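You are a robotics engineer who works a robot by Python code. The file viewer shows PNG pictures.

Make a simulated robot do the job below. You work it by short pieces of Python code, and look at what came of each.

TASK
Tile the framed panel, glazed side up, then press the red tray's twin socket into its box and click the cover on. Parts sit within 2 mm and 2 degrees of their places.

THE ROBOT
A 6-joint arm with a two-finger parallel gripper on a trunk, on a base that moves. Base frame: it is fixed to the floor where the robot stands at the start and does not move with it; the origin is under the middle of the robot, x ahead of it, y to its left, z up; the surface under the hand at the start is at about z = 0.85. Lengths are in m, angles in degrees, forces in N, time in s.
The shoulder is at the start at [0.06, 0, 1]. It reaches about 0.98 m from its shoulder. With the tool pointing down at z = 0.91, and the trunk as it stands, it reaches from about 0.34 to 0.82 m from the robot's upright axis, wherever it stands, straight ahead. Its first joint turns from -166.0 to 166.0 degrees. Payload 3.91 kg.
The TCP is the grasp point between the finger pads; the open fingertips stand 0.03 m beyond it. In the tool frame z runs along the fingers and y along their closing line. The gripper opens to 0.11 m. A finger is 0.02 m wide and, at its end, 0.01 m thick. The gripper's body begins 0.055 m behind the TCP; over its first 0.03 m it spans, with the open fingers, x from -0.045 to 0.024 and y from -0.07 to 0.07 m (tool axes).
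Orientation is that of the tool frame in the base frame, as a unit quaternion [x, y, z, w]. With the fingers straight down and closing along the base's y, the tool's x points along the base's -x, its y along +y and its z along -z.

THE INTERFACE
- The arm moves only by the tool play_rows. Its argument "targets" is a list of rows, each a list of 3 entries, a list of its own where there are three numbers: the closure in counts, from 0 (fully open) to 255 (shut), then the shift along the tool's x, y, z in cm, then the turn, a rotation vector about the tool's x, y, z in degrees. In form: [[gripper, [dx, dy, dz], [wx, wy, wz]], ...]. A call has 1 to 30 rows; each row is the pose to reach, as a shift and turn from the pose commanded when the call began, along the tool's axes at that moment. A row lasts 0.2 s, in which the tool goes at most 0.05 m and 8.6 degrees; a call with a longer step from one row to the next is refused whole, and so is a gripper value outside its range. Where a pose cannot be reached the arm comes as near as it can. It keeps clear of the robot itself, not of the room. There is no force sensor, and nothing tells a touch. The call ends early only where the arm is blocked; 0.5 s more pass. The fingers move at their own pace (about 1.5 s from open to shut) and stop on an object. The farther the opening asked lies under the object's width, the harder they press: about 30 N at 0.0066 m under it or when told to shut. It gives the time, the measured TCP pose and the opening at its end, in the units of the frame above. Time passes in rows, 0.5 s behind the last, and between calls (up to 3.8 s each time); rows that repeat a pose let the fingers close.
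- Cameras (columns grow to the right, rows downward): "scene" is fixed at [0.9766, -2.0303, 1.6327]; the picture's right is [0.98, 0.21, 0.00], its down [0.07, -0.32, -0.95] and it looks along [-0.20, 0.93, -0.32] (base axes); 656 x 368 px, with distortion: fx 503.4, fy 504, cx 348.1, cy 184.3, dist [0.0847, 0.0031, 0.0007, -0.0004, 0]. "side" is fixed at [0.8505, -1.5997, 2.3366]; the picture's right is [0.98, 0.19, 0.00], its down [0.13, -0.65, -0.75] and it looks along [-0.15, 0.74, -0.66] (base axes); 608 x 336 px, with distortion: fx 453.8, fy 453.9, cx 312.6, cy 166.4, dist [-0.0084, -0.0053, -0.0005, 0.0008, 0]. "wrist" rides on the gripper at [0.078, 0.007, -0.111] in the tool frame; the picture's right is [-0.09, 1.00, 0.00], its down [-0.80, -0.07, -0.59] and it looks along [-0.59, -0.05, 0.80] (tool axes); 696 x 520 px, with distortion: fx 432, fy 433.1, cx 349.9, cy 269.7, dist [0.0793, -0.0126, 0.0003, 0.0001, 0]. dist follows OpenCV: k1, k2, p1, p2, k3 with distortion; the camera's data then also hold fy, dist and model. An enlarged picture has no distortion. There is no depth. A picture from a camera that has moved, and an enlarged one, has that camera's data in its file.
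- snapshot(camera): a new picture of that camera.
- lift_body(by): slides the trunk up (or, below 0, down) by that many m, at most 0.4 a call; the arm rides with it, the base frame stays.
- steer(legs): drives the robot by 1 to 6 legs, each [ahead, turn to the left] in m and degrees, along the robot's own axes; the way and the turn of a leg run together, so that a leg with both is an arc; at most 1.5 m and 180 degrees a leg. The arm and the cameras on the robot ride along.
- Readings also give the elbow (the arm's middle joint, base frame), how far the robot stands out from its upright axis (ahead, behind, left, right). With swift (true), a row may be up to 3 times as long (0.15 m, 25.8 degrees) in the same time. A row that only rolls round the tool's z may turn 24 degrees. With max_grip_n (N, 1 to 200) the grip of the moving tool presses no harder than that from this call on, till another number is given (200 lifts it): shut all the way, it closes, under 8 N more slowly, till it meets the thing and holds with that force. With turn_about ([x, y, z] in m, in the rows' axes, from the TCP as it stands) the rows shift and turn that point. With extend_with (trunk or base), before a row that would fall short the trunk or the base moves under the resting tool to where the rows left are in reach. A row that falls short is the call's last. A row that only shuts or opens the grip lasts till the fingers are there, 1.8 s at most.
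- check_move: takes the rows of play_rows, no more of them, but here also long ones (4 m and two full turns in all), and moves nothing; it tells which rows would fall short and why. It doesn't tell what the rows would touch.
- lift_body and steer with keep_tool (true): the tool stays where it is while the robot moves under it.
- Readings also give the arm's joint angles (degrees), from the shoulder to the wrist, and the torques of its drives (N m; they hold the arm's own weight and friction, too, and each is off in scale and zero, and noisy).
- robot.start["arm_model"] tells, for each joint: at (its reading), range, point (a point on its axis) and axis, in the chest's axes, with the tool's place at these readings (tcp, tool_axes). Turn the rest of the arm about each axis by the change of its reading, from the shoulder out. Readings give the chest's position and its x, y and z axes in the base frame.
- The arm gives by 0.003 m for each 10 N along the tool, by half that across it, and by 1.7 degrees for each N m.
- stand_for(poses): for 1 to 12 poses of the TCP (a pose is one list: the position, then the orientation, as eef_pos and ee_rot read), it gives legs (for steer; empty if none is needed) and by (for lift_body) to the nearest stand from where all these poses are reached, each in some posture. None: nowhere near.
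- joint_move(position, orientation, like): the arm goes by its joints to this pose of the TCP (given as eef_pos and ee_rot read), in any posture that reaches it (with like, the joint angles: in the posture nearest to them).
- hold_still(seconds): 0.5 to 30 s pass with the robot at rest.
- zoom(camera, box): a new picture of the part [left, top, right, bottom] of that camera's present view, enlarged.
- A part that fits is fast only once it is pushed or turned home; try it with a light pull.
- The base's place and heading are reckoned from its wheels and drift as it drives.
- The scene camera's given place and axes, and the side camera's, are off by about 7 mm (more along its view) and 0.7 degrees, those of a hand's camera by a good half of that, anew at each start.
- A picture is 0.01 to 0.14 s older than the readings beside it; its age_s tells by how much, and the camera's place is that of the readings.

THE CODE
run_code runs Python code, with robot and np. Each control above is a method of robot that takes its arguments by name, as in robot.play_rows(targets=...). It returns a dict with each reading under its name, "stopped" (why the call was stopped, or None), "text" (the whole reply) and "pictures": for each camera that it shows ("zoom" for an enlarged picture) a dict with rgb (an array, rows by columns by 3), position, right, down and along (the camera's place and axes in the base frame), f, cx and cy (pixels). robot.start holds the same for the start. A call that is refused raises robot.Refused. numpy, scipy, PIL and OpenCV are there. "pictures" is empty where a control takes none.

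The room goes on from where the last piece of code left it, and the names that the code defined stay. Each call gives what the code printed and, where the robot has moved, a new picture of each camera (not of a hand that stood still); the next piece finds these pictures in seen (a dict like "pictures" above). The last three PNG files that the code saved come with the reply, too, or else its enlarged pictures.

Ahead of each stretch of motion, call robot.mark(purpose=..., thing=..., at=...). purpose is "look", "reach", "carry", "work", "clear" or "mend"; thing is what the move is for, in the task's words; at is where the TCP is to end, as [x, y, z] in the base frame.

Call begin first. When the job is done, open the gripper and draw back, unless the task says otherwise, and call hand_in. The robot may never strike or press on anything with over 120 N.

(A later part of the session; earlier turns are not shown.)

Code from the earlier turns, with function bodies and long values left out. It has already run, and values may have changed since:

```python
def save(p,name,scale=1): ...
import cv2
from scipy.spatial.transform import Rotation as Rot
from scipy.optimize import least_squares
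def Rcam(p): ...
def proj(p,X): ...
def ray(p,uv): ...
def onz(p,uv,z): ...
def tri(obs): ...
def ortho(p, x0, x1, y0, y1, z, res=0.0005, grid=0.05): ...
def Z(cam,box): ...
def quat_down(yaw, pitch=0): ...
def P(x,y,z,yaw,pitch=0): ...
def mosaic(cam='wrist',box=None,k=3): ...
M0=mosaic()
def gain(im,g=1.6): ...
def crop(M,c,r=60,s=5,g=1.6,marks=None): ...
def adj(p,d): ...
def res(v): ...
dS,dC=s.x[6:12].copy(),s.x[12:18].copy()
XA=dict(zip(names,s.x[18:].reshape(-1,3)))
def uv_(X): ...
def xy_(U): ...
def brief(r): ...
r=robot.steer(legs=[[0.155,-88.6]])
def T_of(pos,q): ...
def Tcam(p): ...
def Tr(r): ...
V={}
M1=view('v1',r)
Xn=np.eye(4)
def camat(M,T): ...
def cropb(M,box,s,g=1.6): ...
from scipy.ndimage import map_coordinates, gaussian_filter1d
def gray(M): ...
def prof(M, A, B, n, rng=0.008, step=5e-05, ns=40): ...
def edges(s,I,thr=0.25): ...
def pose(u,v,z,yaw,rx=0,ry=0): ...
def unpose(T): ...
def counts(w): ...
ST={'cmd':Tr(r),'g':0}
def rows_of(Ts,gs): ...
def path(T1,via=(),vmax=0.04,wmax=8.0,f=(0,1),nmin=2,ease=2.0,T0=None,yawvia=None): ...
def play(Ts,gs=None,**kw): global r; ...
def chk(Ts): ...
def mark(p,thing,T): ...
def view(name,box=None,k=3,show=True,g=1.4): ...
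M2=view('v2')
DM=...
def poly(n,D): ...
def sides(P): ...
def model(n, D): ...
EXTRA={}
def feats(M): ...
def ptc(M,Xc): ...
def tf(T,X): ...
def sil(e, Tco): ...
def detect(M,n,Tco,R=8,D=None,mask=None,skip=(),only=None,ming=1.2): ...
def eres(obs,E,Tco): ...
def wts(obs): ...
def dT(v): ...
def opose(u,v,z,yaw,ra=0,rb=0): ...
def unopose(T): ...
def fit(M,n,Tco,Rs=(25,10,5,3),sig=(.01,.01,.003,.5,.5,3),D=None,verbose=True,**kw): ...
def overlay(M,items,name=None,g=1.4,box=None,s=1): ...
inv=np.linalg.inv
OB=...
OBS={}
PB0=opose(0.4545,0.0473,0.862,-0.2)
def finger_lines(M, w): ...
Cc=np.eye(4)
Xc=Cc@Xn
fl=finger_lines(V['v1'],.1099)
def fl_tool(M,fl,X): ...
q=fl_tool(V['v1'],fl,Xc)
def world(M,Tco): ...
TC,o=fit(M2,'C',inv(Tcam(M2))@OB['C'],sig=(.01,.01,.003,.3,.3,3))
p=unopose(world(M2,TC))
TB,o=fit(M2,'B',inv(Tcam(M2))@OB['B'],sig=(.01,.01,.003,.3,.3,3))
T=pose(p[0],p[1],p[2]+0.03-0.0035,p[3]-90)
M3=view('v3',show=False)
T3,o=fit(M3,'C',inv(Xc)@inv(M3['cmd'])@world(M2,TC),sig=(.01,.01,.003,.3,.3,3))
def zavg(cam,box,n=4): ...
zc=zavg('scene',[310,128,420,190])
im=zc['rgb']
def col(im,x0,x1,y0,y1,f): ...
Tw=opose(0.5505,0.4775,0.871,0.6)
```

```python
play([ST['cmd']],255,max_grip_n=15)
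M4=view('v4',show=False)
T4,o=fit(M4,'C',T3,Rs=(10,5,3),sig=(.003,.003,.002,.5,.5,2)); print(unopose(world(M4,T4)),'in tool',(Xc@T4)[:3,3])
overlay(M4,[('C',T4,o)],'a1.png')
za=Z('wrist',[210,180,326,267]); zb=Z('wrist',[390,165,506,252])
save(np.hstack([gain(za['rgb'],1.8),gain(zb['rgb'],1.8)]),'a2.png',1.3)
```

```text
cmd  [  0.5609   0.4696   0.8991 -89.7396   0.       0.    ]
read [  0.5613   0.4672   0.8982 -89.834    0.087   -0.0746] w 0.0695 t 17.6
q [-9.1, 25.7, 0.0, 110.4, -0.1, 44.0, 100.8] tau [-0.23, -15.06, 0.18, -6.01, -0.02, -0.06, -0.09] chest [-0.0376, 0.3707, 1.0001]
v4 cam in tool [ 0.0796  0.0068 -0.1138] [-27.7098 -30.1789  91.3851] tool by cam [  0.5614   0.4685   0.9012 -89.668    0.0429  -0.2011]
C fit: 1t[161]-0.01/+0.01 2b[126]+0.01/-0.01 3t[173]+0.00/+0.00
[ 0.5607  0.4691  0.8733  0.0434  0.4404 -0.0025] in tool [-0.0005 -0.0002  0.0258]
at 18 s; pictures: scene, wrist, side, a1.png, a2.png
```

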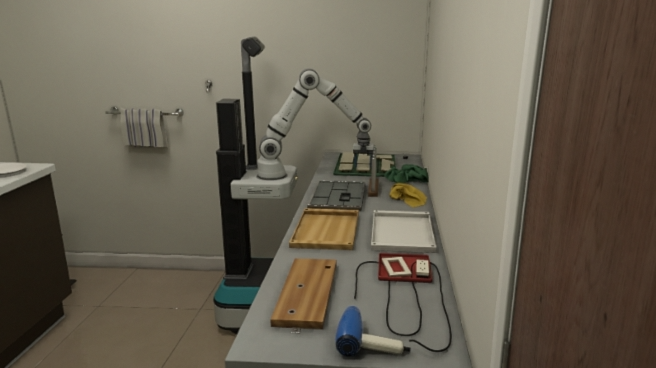

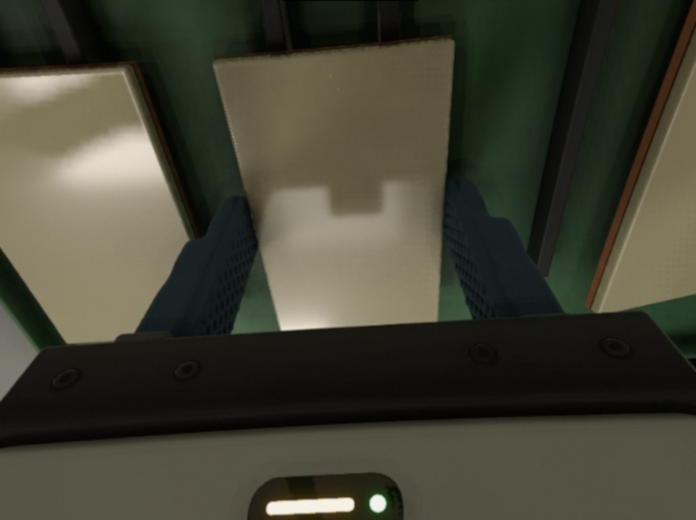

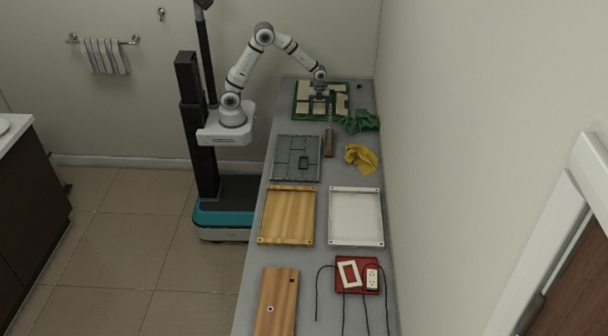

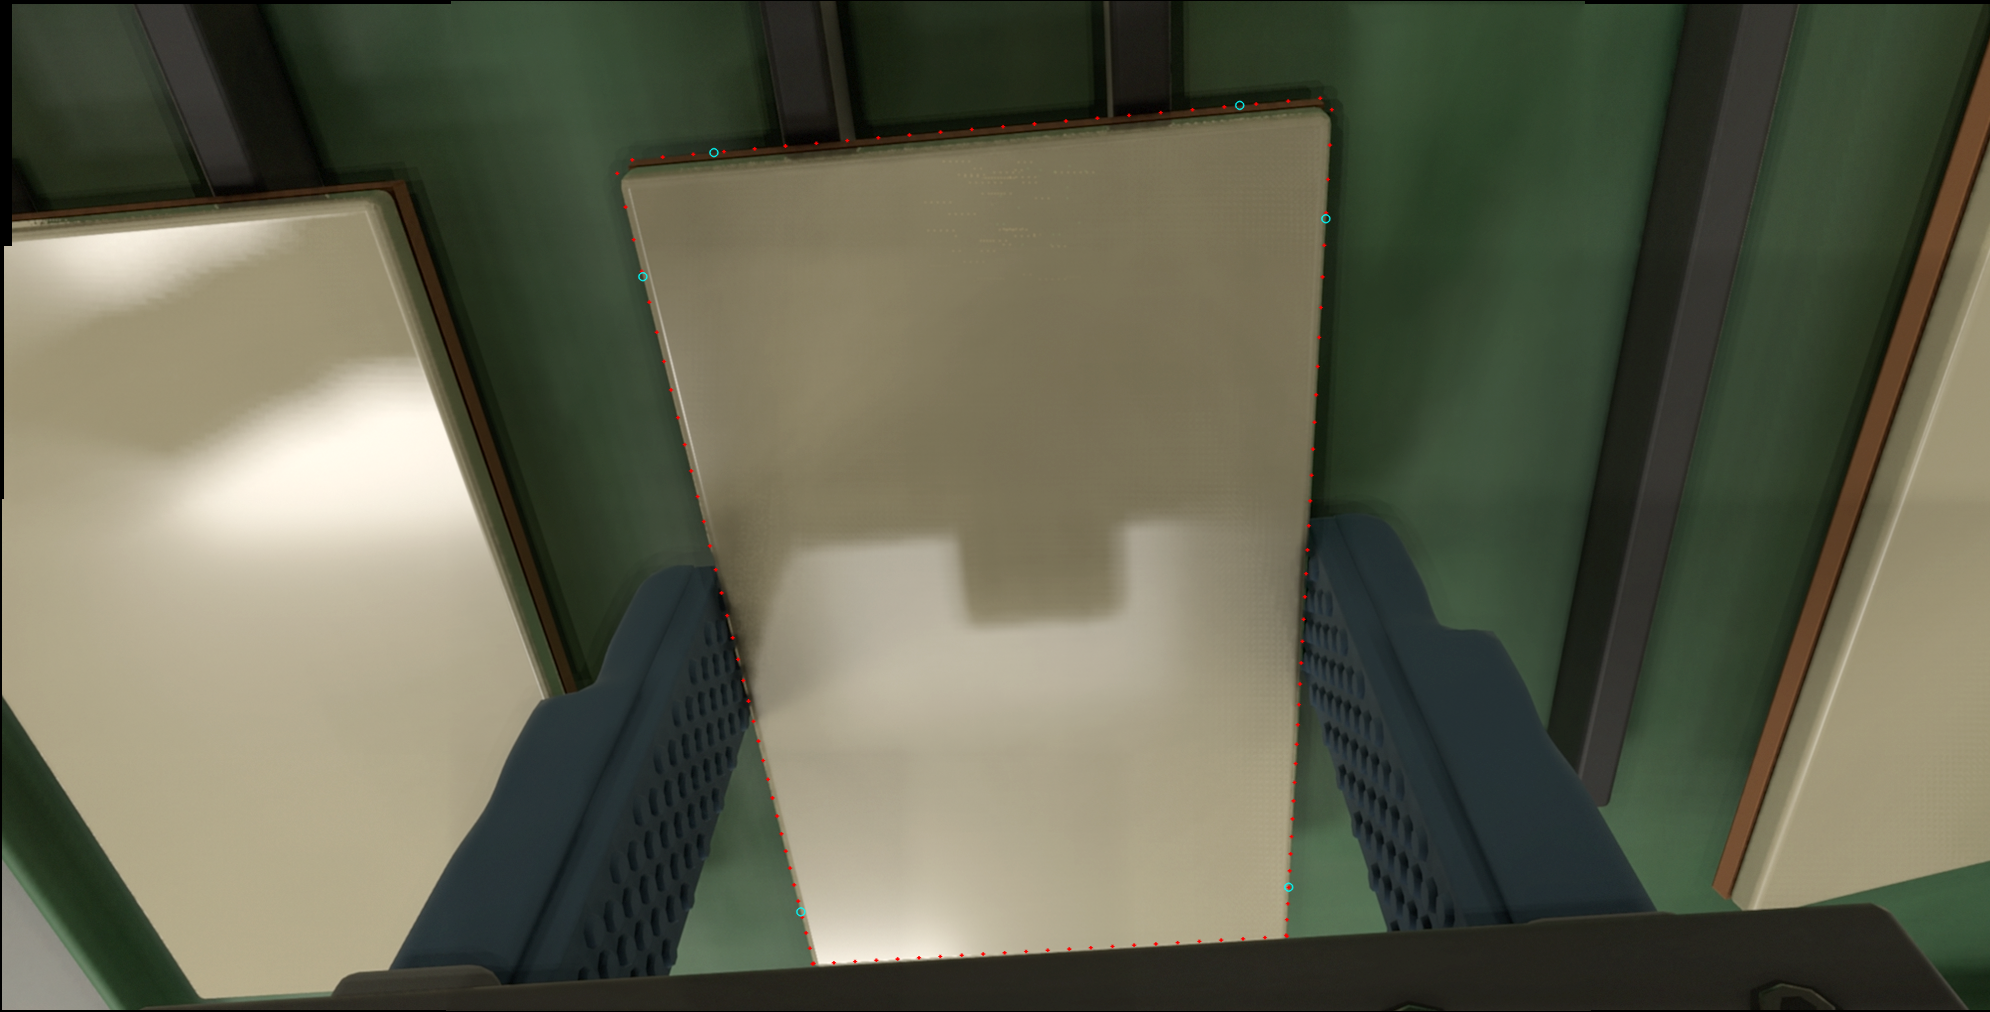

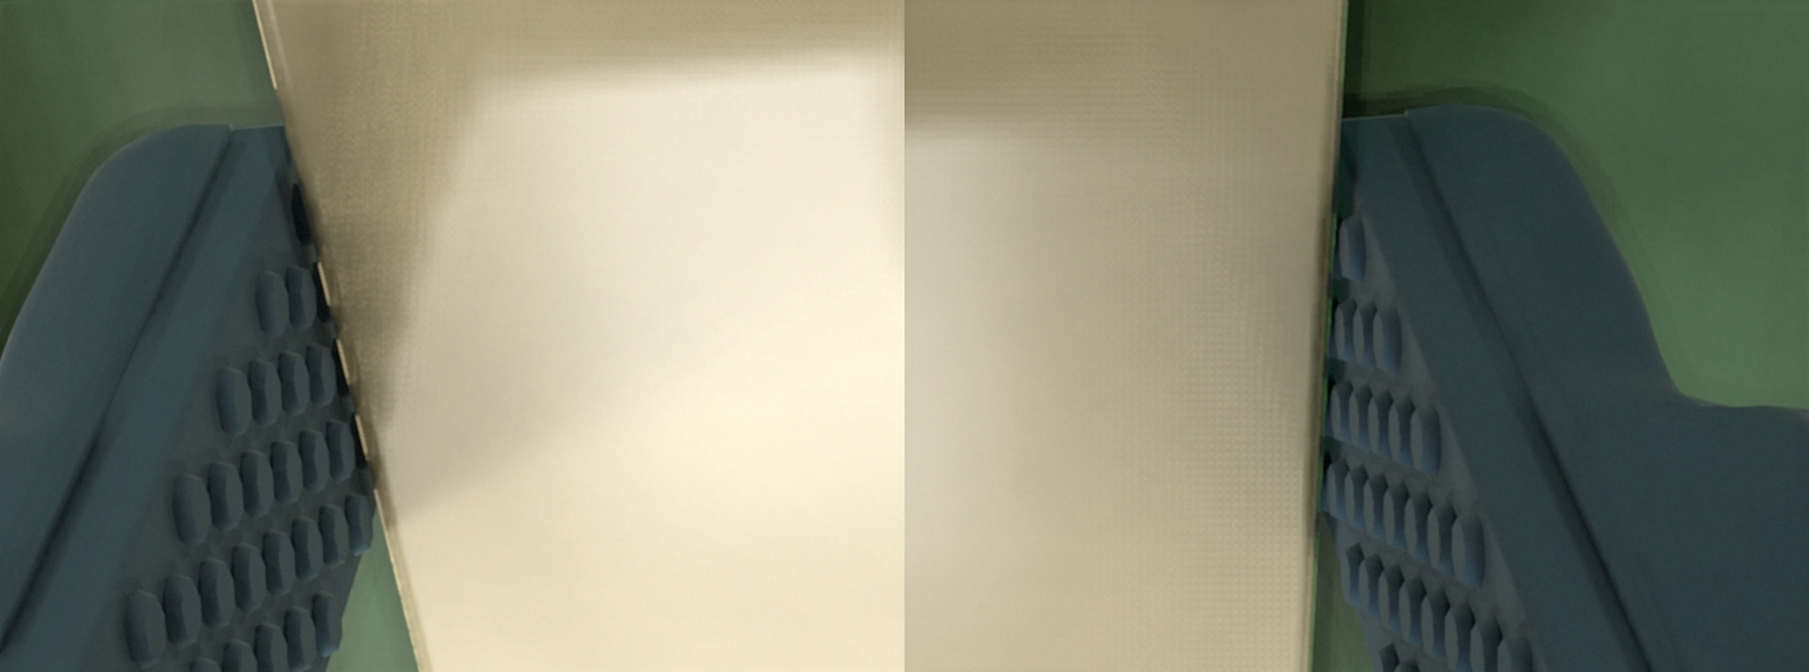

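```python
Xc[:3,3]=[0.0787,0.0077,-0.1138]
M1['cmd']=pose(0.3667,0.6239,1.1115,1.9607)
# drift between the start frame and now, from points seen in both
old=np.array([XA[k] for k in ('tB_fr','tC_fr','tC_nr','tA_fl','tA_nl','rack_nl')])
Mw=camat(M1,Tcam(M1)); off=np.array([0.0003,0.0017,0])
TA_=Tcam(M1)@fit(M1,'A',inv(Tcam(M1))@OB['A'],verbose=False)[0]
new=np.array([tf(world(M2,TB),[.035,-.0545,0]),tf(world(M2,TC),[.035,-.0545,0]),tf(world(M2,TC),[-.035,-.0545,0]),tf(TA_,[.035,.1106,0])+off,tf(TA_,[-.035,.1106,0])+off,onz(M1,[(126,935)],0.872)[0]+off])
print(uv_(new)-uv_(old))
a,b=old[:,:2]-old[:,:2].mean(0),new[:,:2]-new[:,:2].mean(0); ang=np.arctan2((a[:,0]*b[:,1]-a[:,1]*b[:,0]).sum(),(a*b).sum()); print(np.degrees(ang))
Dr=np.eye(4); Dr[:3,:3]=Rot.from_euler('z',ang).as_matrix(); Dr[:2,3]=new[:,:2].mean(0)-Dr[:2,:2]@old[:,:2].mean(0)
PW=Dr@opose(0.4535,0.0478,0.8625,-0.1); print(unopose(PW))
def slot(n):
    a={'A':-1,'B':-1,'C':0,'E':0,'D':1,'F':1}[n]*DM['pitch']; g=(DM['L']-2*DM['H'])
    b={'A':1,'D':1,'E':-1}[n]*(DM['H']+g)/2 if n in 'ADE' else {'B':-1,'C':1,'F':-1}[n]*(DM['L']+g)/2
    T=np.eye(4); T[:3,3]=[a,b,DM['t']]; return T
def level(T):
    p=unopose(T); return opose(*p[:4])
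def up(h,a=0,b=0):
    T=np.eye(4); T[:3,3]=[a,b,h]; return T
G=inv(ST['cmd'])@level(world(M4,T4))      # tile in the tool frame
T=PW@up(0.0125)@slot('C')@inv(G); p=unpose(T); print(p)
p0=unpose(ST['cmd'])
Ts=path(T,via=[(p0[0],p0[1],p0[2]+0.045),(p[0],p[1]+0.02,p[2]+0.04)],vmax=0.035,ease=3)
print(np.array([unpose(t)[:3] for t in Ts]))
```

```text
[[ 0.0101 -0.0083  0.0027]
 [ 0.0105 -0.0072  0.0026]
 [ 0.0111 -0.0061  0.0027]
 [ 0.0152 -0.0111  0.0021]
 [ 0.0151 -0.0077  0.0012]
 [ 0.0091 -0.0042  0.0016]]
-0.5439154299165527
[ 0.4609  0.041   0.8625 -0.6439 -0.      0.    ]
[  0.4621   0.153    0.9066 -90.427    0.       0.    ]
[[0.5607 0.469  0.9045]
 [0.558  0.461  0.9182]
 [0.5505 0.4385 0.9311]
 [0.5405 0.4084 0.9389]
 [0.5302 0.3776 0.9428]
 [0.5199 0.3466 0.9448]
 [0.5096 0.3156 0.9454]
 [0.4994 0.2846 0.945 ]
 [0.4894 0.2535 0.9433]
 [0.4797 0.2225 0.9396]
 [0.4707 0.1919 0.9328]
 [0.4644 0.1678 0.922 ]
 [0.4623 0.1558 0.9112]
 [0.4621 0.153  0.9066]]
at 18 s; pictures: none, as the robot has not moved
```

```python
mark('carry','plain half tile',PW@slot('C')@inv(G))
play(Ts)
M5=view('v5',show=True)
```

```text
cmd  [  0.4621   0.153    0.9066 -90.427    0.       0.    ]
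read [  0.4602   0.1511   0.9067 -90.4055   0.1616   0.0116] w 0.009 t 20.9
q [32.2, 19.5, 0.0, 119.0, -0.1, 41.6, 60.2] tau [0.05, -12.33, 0.04, -5.62, 0.02, 0.05, -0.14] chest [-0.0377, 0.3706, 1.0001]
v5 cam in tool [ 0.0779  0.0081 -0.114 ] [-27.7599 -30.1537  91.6046] tool by cam [  0.4615   0.1508   0.9099 -90.4307   0.0041  -0.1183]
at 21 s; pictures: scene, wrist, side, v5.png
```

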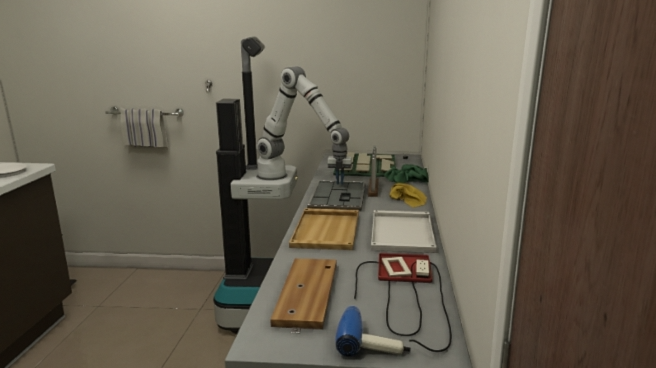

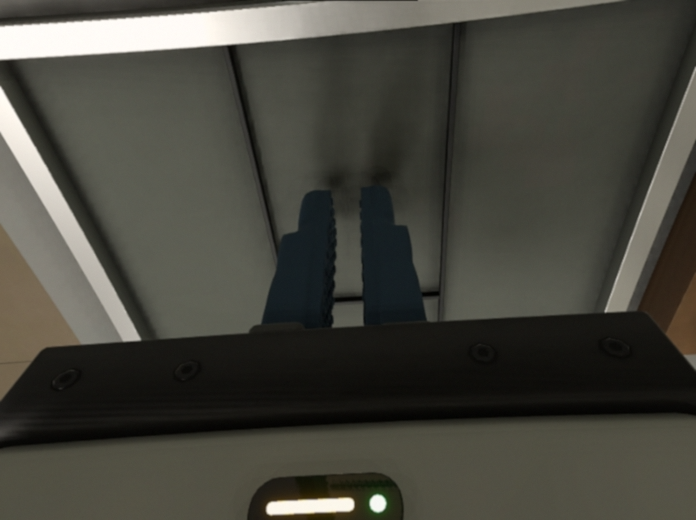

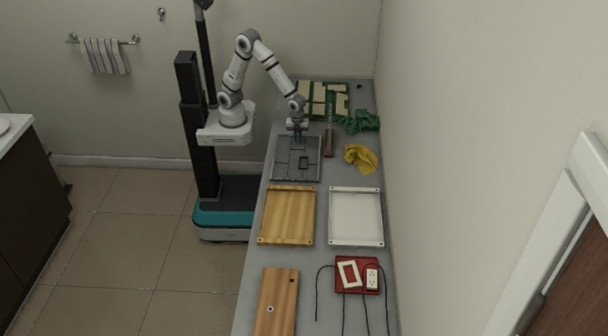

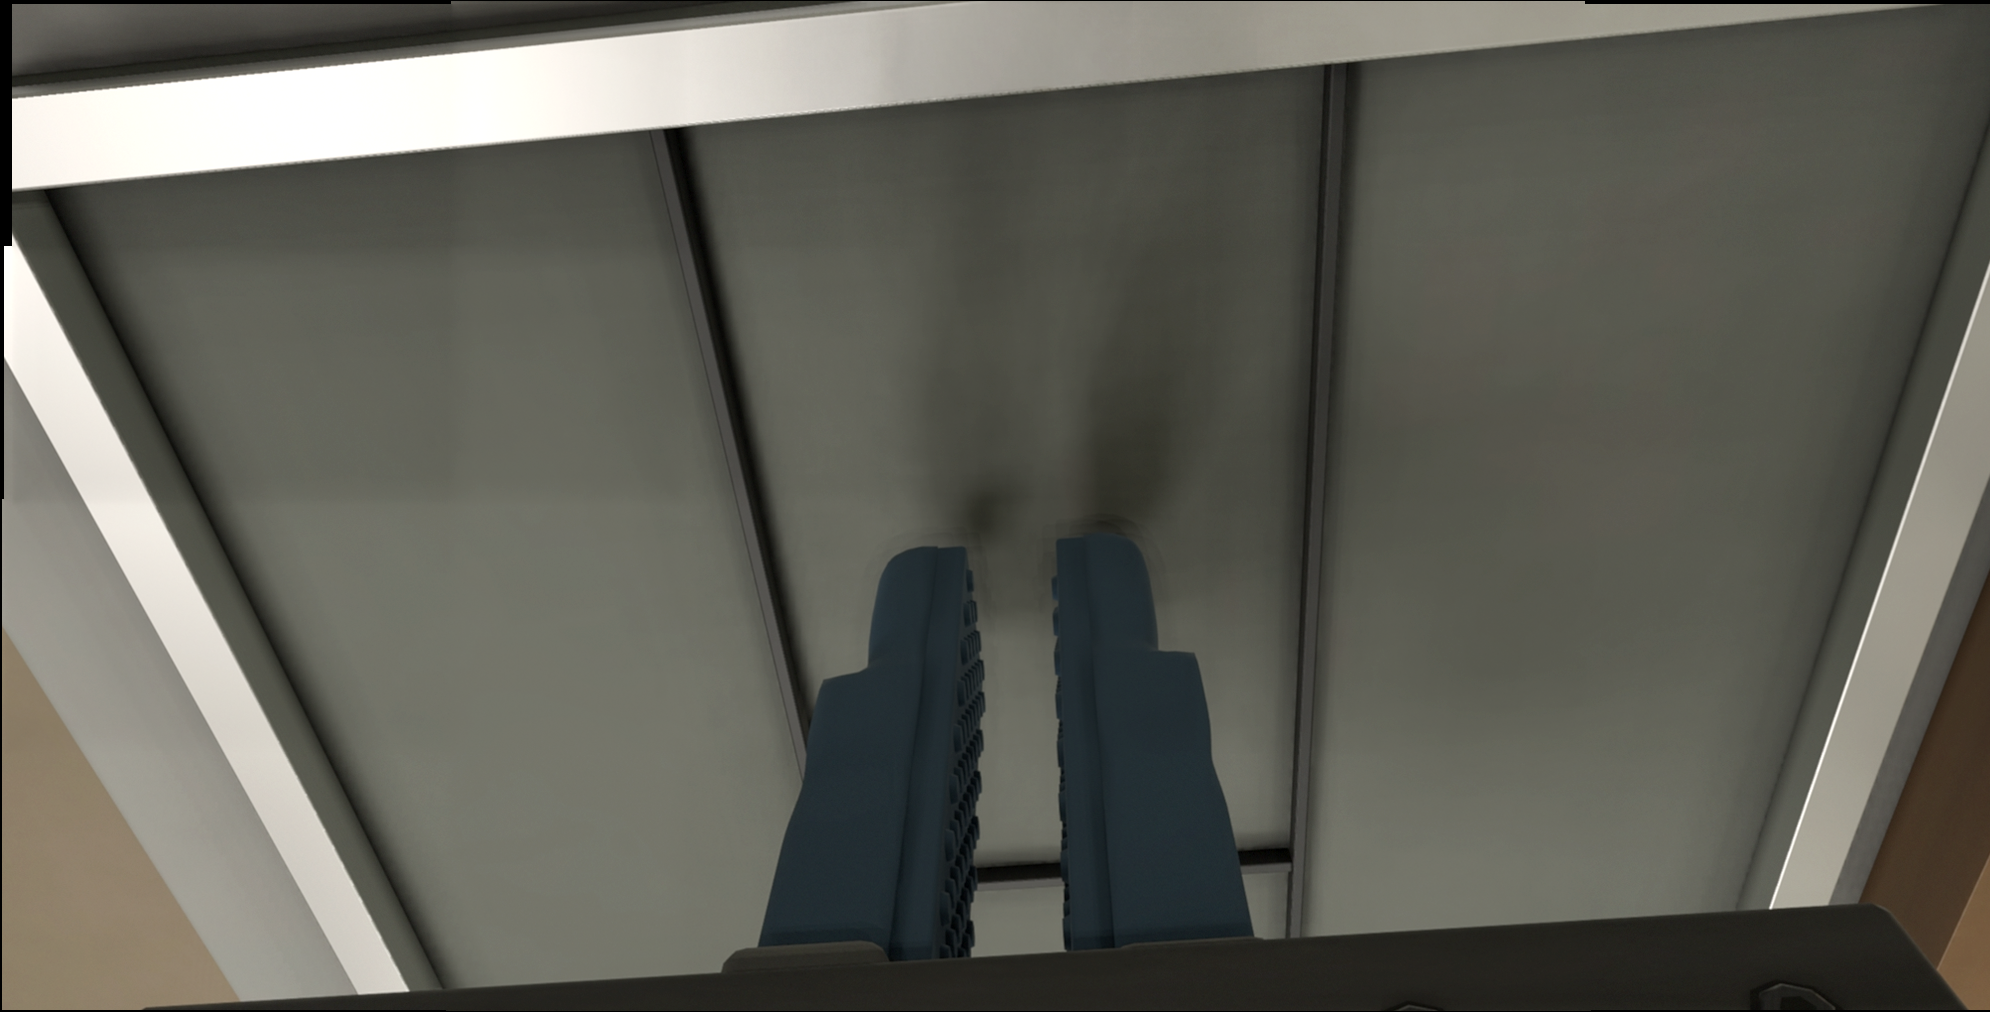

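```python
zd=adj(Z('side',[275,70,376,140]),dS); save(gain(zd['rgb'],1.6),'a1.png',2.5)
zc=adj(Z('scene',[315,135,425,197]),dC); save(gain(zc['rgb'],1.6),'a2.png',2.3)
print(r['text'])
```

```text
t: 20.9
eef_pos: [0.4324, 0.2182, 0.9067]
ee_rot: [0.655, 0.756, -0.001, -0.001]
grip_width: 0.009
joint angles: [32.2, 19.5, 0.0, 119.0, -0.1, 41.6, 60.2]
joint torques: [0.05, -12.33, 0.04, -5.62, 0.02, 0.05, -0.14]
elbow: [0.1811, 0.3185, 1.3632]
joints allow a turn about the tool's z of: [110.0, -230.0]
trunk travel left (down, up): [-0.425, 0.185]
robot x, y, heading: [-0.038, 0.3683, 10.6]
stands out: [0.495, 0.26, 0.263, 0.293]
chest position: [-0.0377, 0.3706, 1.0001]
chest axes: [[0.9833, 0.182, -0.0001], [-0.182, 0.9833, 0.0], [0.0001, 0.0, 1.0]]
at 21 s; pictures: a1.png, a2.png
```

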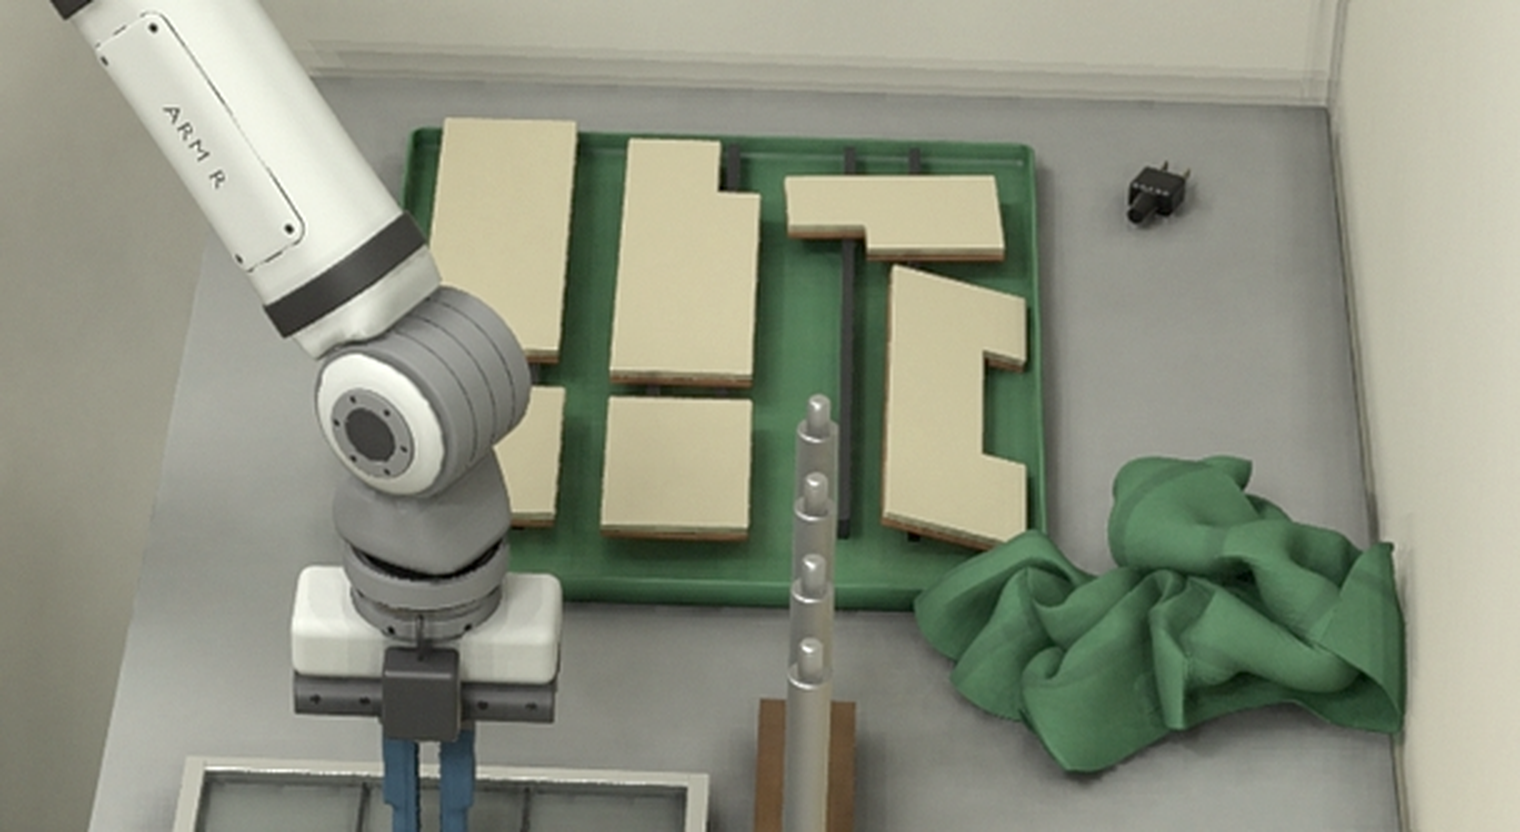

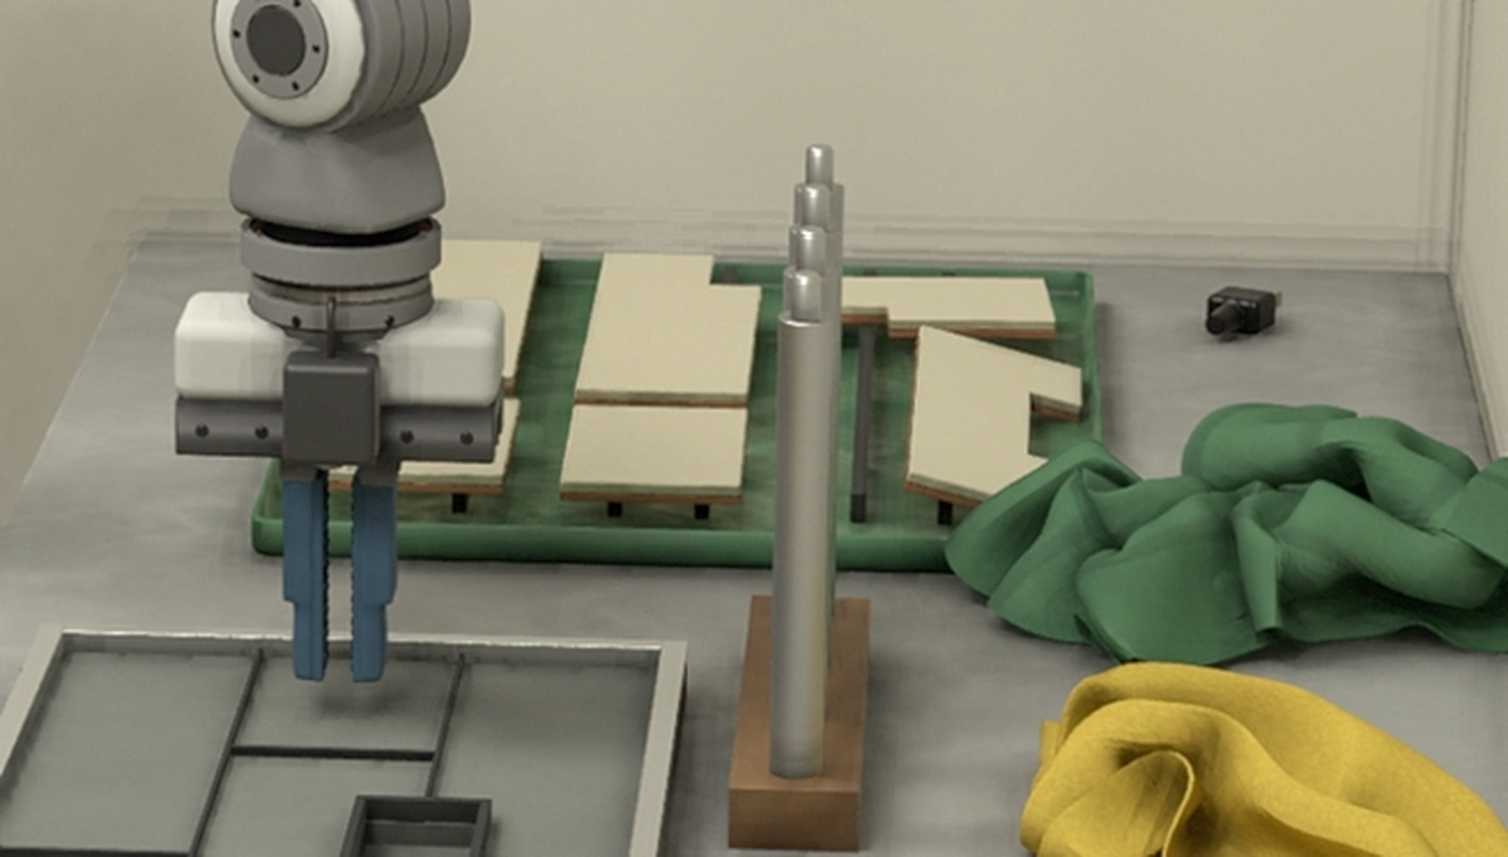

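```python
def camT(M): return M['cmd']@Xc
T5,o5=fit(M5,'P',inv(camT(M5))@PW,Rs=(40,20,10,5),sig=(.005,.005,.003,.3,.3,2),only=lambda k:k[0] in('r1','r2b','x2','fr'))
print(unopose(world(M5,T5)))
overlay(M5,[('P',T5,o5)],'a1.png',g=1.9)
za=Z('wrist',[400,0,516,87]); zb=Z('wrist',[0,40,116,127])
save(np.hstack([gain(za['rgb'],2.0),gain(zb['rgb'],1.6)]),'a2.png',1.3)
```

```text
P fit: r11f[149]-0.12/-0.24 r13t[164]-0.11/-0.20 r2b1t[174]+0.05/-0.04 r2b3b[237]+0.14/+0.08 r2b3f[239]-0.07/-0.14 x20t[27]+0.01/+0.00 x22b[34]+0.36/+0.34 x22f[36]-0.16/-0.23 fr2t[300]+0.06/-0.05
[ 0.464   0.0432  0.8633 -0.3374  0.0095 -0.0912]
at 21 s; pictures: a1.png, a2.png
```

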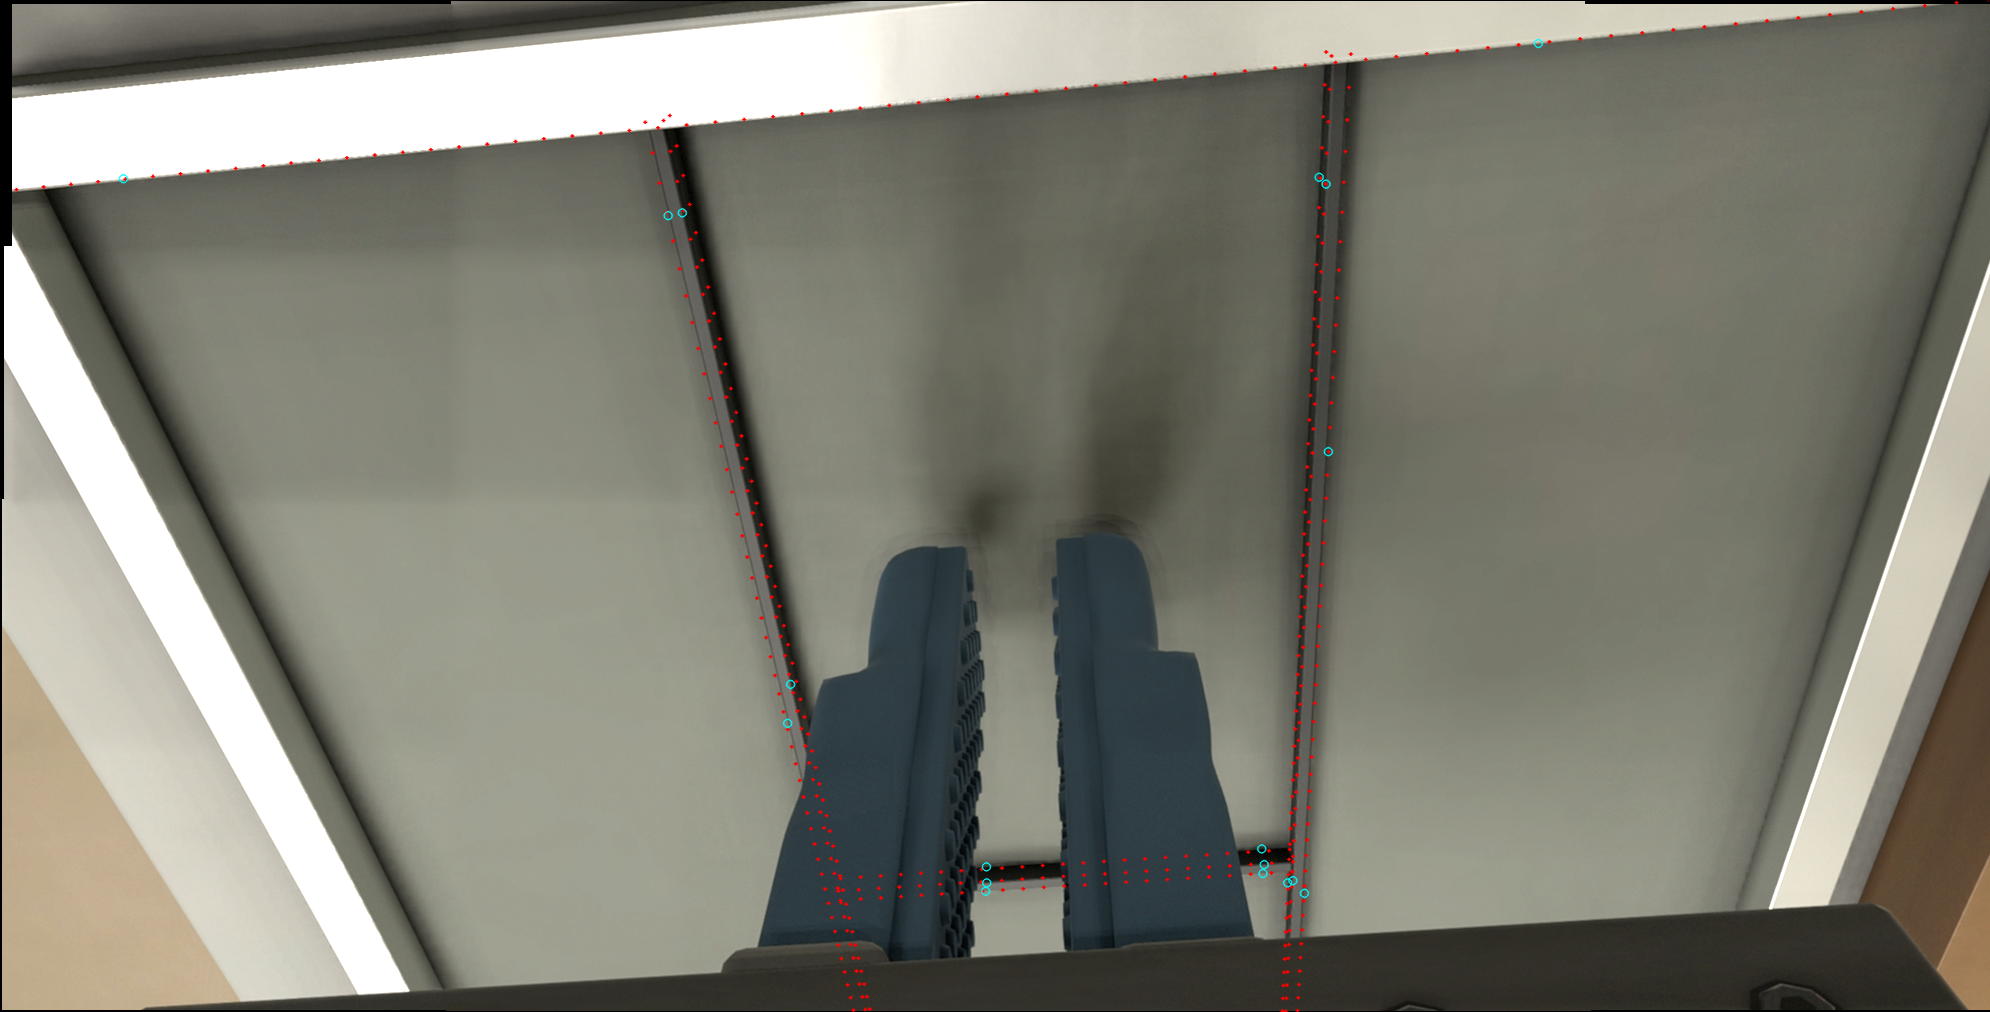

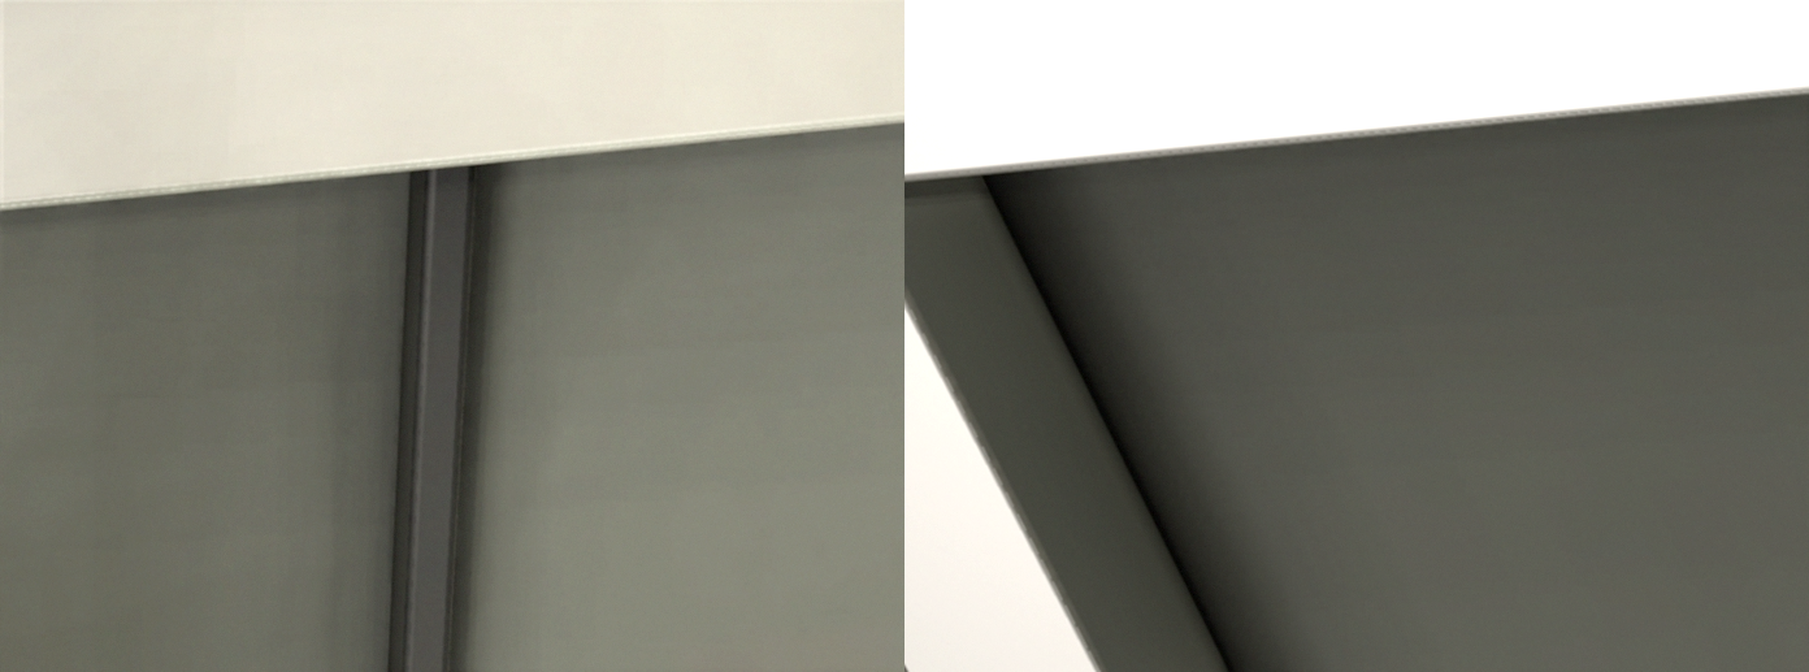

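```python
DM.update(fw=.010,rr=.0003,rh=.0035)
def pmodel(D,add,E):
    p=D['pitch']/2;h=D['rw']/2;Pa,Pb,xb=D['Pa'],D['Pb'],D['xb']
    def block(name,a0,a1,b0,b1,z,idx):
        for i,(a,b,nn) in enumerate(sides([(a0,b0),(a1,b0),(a1,b1),(a0,b1)])):
            if i in idx:
                add((name,i,'t'),a,b,nn,z,D['rr'],-1,'g',0); add((name,i,'b'),a,b,nn,0,0,1,'g',1); add((name,i,'f'),a-nn*D['rr']*.3,b-nn*D['rr']*.3,nn,z-D['rr']*.3,0,1,'g',-1)
    block('r1',-p-h,-p+h,-Pb,Pb,D['rh'],(1,3)); block('r2a',p-h,p+h,-Pb,D['bb0'],D['rh'],(1,3)); block('r2b',p-h,p+h,D['bb1'],Pb,D['rh'],(1,3))
    block('x1',-Pa,-p-h,-xb-h,-xb+h,D['rh'],(0,2)); block('x2',-p+h,p-h,xb-h,xb+h,D['rh'],(0,2)); block('x3',D['ba1'],Pa,-xb-h,-xb+h,D['rh'],(0,2))
    block('box',D['ba0'],D['ba1'],D['bb0'],D['bb1'],D['bh'],(0,1,2,3))
    for i,(a,b,nn) in enumerate(sides([(-Pa,-Pb),(Pa,-Pb),(Pa,Pb),(-Pa,Pb)])):
        add(('fr',i,'t'),a,b,-nn,D['fh'],D['fr'],-1,'g',-1); add(('fr',i,'b'),a,b,-nn,0,0,1,'g',-1)
        add(('fr',i,'f'),a+nn*D['fr']*.3,b+nn*D['fr']*.3,-nn,D['fh']-D['fr']*.3,0,1,'g',-1)
    w=D['fw']
    for i,(a,b,nn) in enumerate(sides([(-Pa-w,-Pb-w),(Pa+w,-Pb-w),(Pa+w,Pb+w),(-Pa-w,Pb+w)])):
        add(('fo',i,'t'),a,b,nn,D['fh'],D['fr'],-1,'g',-1)
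    return E
EXTRA['P']=pmodel
def bundle(items,keys,sig=0.001,verbose=True):
    # items: list of [model name, Tco, obs]; free pose each, shared dimensions
    D0=np.array([DM[k] for k in keys])
    def res(x):
        D=dict(DM); D.update(zip(keys,D0+x[:len(keys)])); Es={}; r_=[x[:len(keys)]/sig]
        for i,(n,T,o) in enumerate(items):
            if n not in Es: Es[n]=model(n,D)
            d=x[len(keys)+6*i:][:6]; r_+=[eres(o,Es[n],T@dT(d))*wts(o)/0.00008,d/np.array([.005,.005,.005,.005,.005,.02])]
        return np.concatenate(r_)
    s=least_squares(res,np.zeros(len(keys)+6*len(items)),loss='soft_l1',x_scale=1e-3)
    DM.update(zip(keys,D0+s.x[:len(keys)]))
    for i,it in enumerate(items): it[1]=it[1]@dT(s.x[len(keys)+6*i:][:6])
    if verbose: print({k:round(DM[k]*1000,2) for k in keys})
T0p=fit(M0,'P',inv(Tcam(M0))@opose(0.4542,0.0471,0.8627,-0.2068),Rs=(4,3),verbose=False,only=lambda k:k[0]!='fo')[0]
its=[['P',T0p,None],['P',T5,None]]
for R in (7,4,3):
    its[0][2]=detect(M0,'P',its[0][1],min(R,3.5),skip=[('fr',1,'b'),('fr',0,'b'),('fr',2,'b')]); its[1][2]=detect(M5,'P',its[1][1],R)
    bundle(its,['Pa','Pb','xb','rh','rw','ba0','ba1','bb0','bb1','bh','fw','fh','fr'])
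for it,M in zip(its,(M0,M5)):
    fit(M,'P',it[1],Rs=(3,))
T5=its[1][1]; PW=level(world(M5,T5)); print(unopose(world(M5,T5)))
overlay(M5,[its[1]],'a1.png',g=1.7)
```

```text
{'Pa': np.float64(108.56), 'Pb': np.float64(167.05), 'xb': np.float64(56.01), 'rh': np.float64(3.67), 'rw': np.float64(1.93), 'ba0': np.float64(13.53), 'ba1': np.float64(59.52), 'bb0': np.float64(-95.0), 'bb1': np.float64(-4.02), 'bh': np.float64(7.59), 'fw': np.float64(8.96), 'fh': np.float64(7.44), 'fr': np.float64(-0.06)}
{'Pa': np.float64(108.58), 'Pb': np.float64(167.08), 'xb': np.float64(56.0), 'rh': np.float64(3.65), 'rw': np.float64(1.93), 'ba0': np.float64(13.5), 'ba1': np.float64(59.48), 'bb0': np.float64(-95.94), 'bb1': np.float64(-4.01), 'bh': np.float64(7.63), 'fw': np.float64(8.84), 'fh': np.float64(7.39), 'fr': np.float64(-0.12)}
{'Pa': np.float64(108.59), 'Pb': np.float64(167.08), 'xb': np.float64(55.99), 'rh': np.float64(3.65), 'rw': np.float64(1.93), 'ba0': np.float64(13.5), 'ba1': np.float64(59.48), 'bb0': np.float64(-95.95), 'bb1': np.float64(-4.01), 'bh': np.float64(7.61), 'fw': np.float64(8.84), 'fh': np.float64(7.39), 'fr': np.float64(-0.12)}
P fit: r11t[628]+0.13/+0.13 r13b[650]-0.06/-0.05 r13f[655]+0.10/-0.00 r2a1t[72]+0.06/-0.02 r2a3b[88]-0.04/-0.02 r2a3f[86]+0.21/+0.16 r2b1t[324]+0.04/+0.04 r2b3b[327]-0.08/-0.06 r2b3f[329]+0.19/+0.13 x10t[130]+0.05/-0.02 x12b[131]+0.08/+0.08 x12f[131]+0.05/-0.03 x20t[131]+0.01/+0.01 x22b[131]+0.04/+0.05 x22f[131]-0.01/-0.06 x30t[52]-0.01/-0.01 x32b[56]-0.04/-0.05 x32f[56]+0.02/+0.00 box0t[29]-0.01/+0.01 box1t[60]-0.02/-0.00 box2b[76]+0.06/+0.06 box2f[80]-0.05/-0.12 box3b[85]-0.08/-0.06 box3f[78]+0.12/+0.04 fr0f[261]-0.07/-0.02 fr1f[498]+0.16/+0.21 fr2b[418]-0.14/-0.10 fr2f[420]+0.09/+0.13 fr3t[551]-0.04/-0.01 fo0t[252]-0.02/+0.04 fo1t[533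]-0.00/+0.12 fo2t[433]+0.07/-0.05
P fit: r11f[152]-0.08/-0.12 r13t[166]-0.02/-0.02 r2b1t[228]-0.21/-0.20 r2b3b[238]-0.05/-0.06 r2b3f[240]-0.08/-0.11 x20t[37]+0.09/-0.00 x22b[33]+0.13/+0.04 x22f[35]+0.04/-0.10 fr1b[214]-0.11/-0.00 fr1f[203]-0.01/+0.01 fr2t[319]+0.08/-0.05 fr3b[247]+0.05/+0.04 fr3f[204]-0.28/-0.12 fo1t[159]-0.04/-0.05 fo3t[201]-0.05/-0.05
[ 0.464   0.0427  0.8622 -0.2893  0.1191 -0.2882]
at 21 s; pictures: a1.png
```

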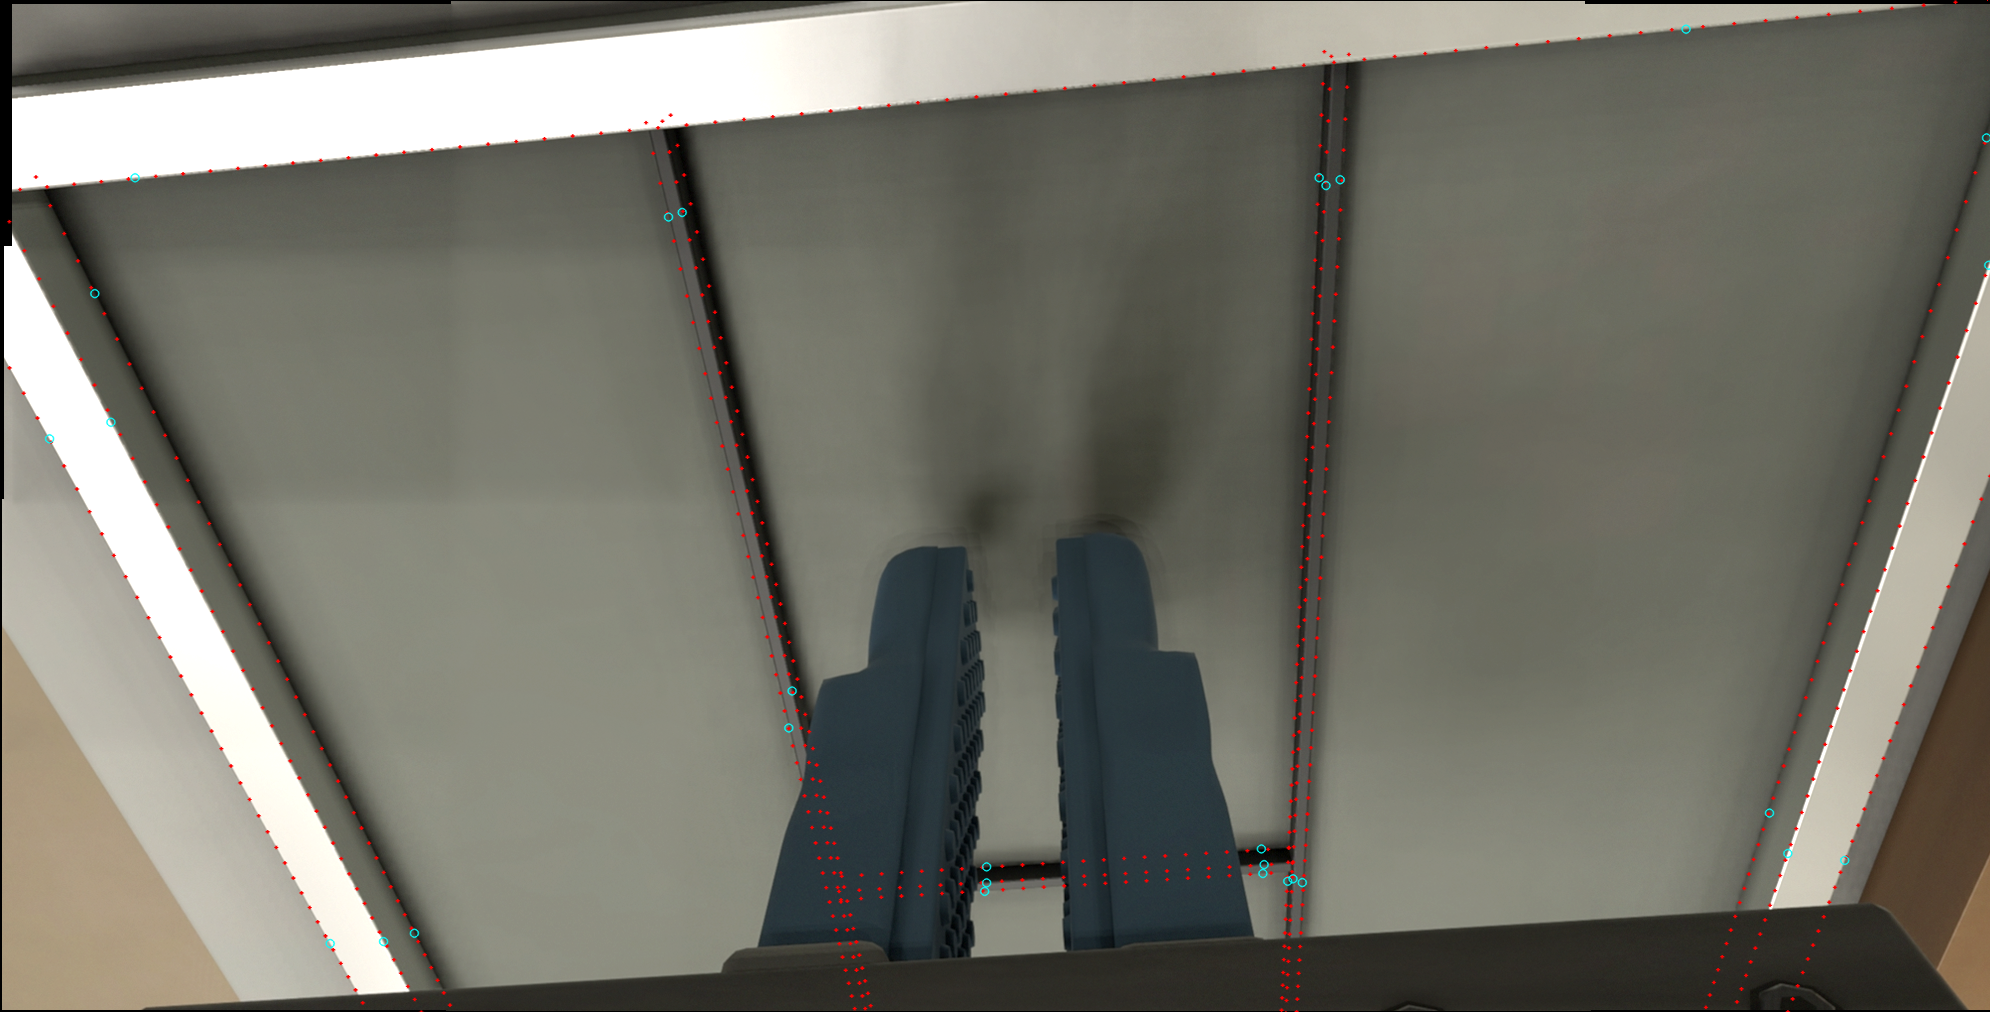

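```python
DM.update(Pa=.1085,Pb=.167,xb=.056,rw=.002,rh=.0035,ba0=.0135,ba1=.0595,bb0=-.096,bb1=-.004,bh=.0075,fh=.0075,fw=.009,fr=.0002,L=.221)
T5,o5=fit(M5,'P',T5,Rs=(3,),verbose=False); PW=level(world(M5,T5)); print(unopose(world(M5,T5)))
its=[]
for M,ns in((M1,'ABCD'),(M2,'BC'),(M3,'BC')):
    for n in ns:
        T_,o=fit(M,n,inv(Tcam(M))@OB[n]@up(.002),verbose=False,sig=(.01,.01,.003,.3,.3,3)); its.append([n,T_,o])
Dk=dict(DM); bundle(its,['L','H','t','rho','nD','dD']); DM.update(L=.221,H=.109)
p=unopose(world(M4,T4)); print(p,unopose(world(M3,T3)),unopose(world(M2,TC)))
CW=opose(0.5612,0.4696,0.8738,0.1)
T=pose(0.5612,0.4696,0.8738+0.03-0.005,-89.9)
p0=unpose(ST['cmd']); p=unpose(T)
mark('mend','plain half tile',T)
play(path(T,via=[(p0[0],p0[1]+0.02,p0[2]+0.045),(p[0],p[1],p[2]+0.06)],vmax=0.04,ease=3),counts(0.088),max_grip_n=200)
M6=view('v6',show=False)
T6,o=fit(M6,'C',inv(camT(M6))@CW,sig=(.01,.01,.003,.1,.1,3)); print(unopose(world(M6,T6)),'in tool',(Xc@T6)[:3,3])
overlay(M6,[('C',T6,o)],'a1.png')
```

```text
[ 0.464   0.0427  0.8623 -0.297   0.1073 -0.2799]
{'L': np.float64(221.03), 'H': np.float64(109.15), 't': np.float64(7.61), 'rho': np.float64(1.08), 'nD': np.float64(51.36), 'dD': np.float64(22.02)}
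[ 0.5609  0.4697  0.8745  0.0434  0.4404 -0.0025] [ 0.5617  0.4697  0.8738  0.0352  0.3296 -0.0805] [ 0.5611  0.4702  0.8738  0.2604  0.0088 -0.0999]
cmd  [  0.5612   0.4696   0.8988 -89.9      0.       0.    ]
read [  0.5602   0.4676   0.8987 -89.9956   0.1859  -0.3111] w 0.0884 t 24.0
q [-9.1, 25.7, 0.0, 110.5, -0.4, 44.0, 101.2] tau [0.01, -14.43, 0.2, -6.12, 0.06, -0.08, -0.17] chest [-0.0377, 0.3706, 1.0002]
v6 cam in tool [ 0.0772  0.0078 -0.112 ] [-27.6742 -30.1285  91.3994] tool by cam [  0.5613   0.4666   0.8998 -89.8305   0.13    -0.3828]
C fit: 1t[188]-0.10/+0.10 3t[198]+0.12/-0.12
[ 0.5597  0.4696  0.8735  0.3962  0.1024 -0.0001] in tool [-0.     -0.0015  0.0253]
at 24 s; pictures: scene, wrist, side, a1.png
```

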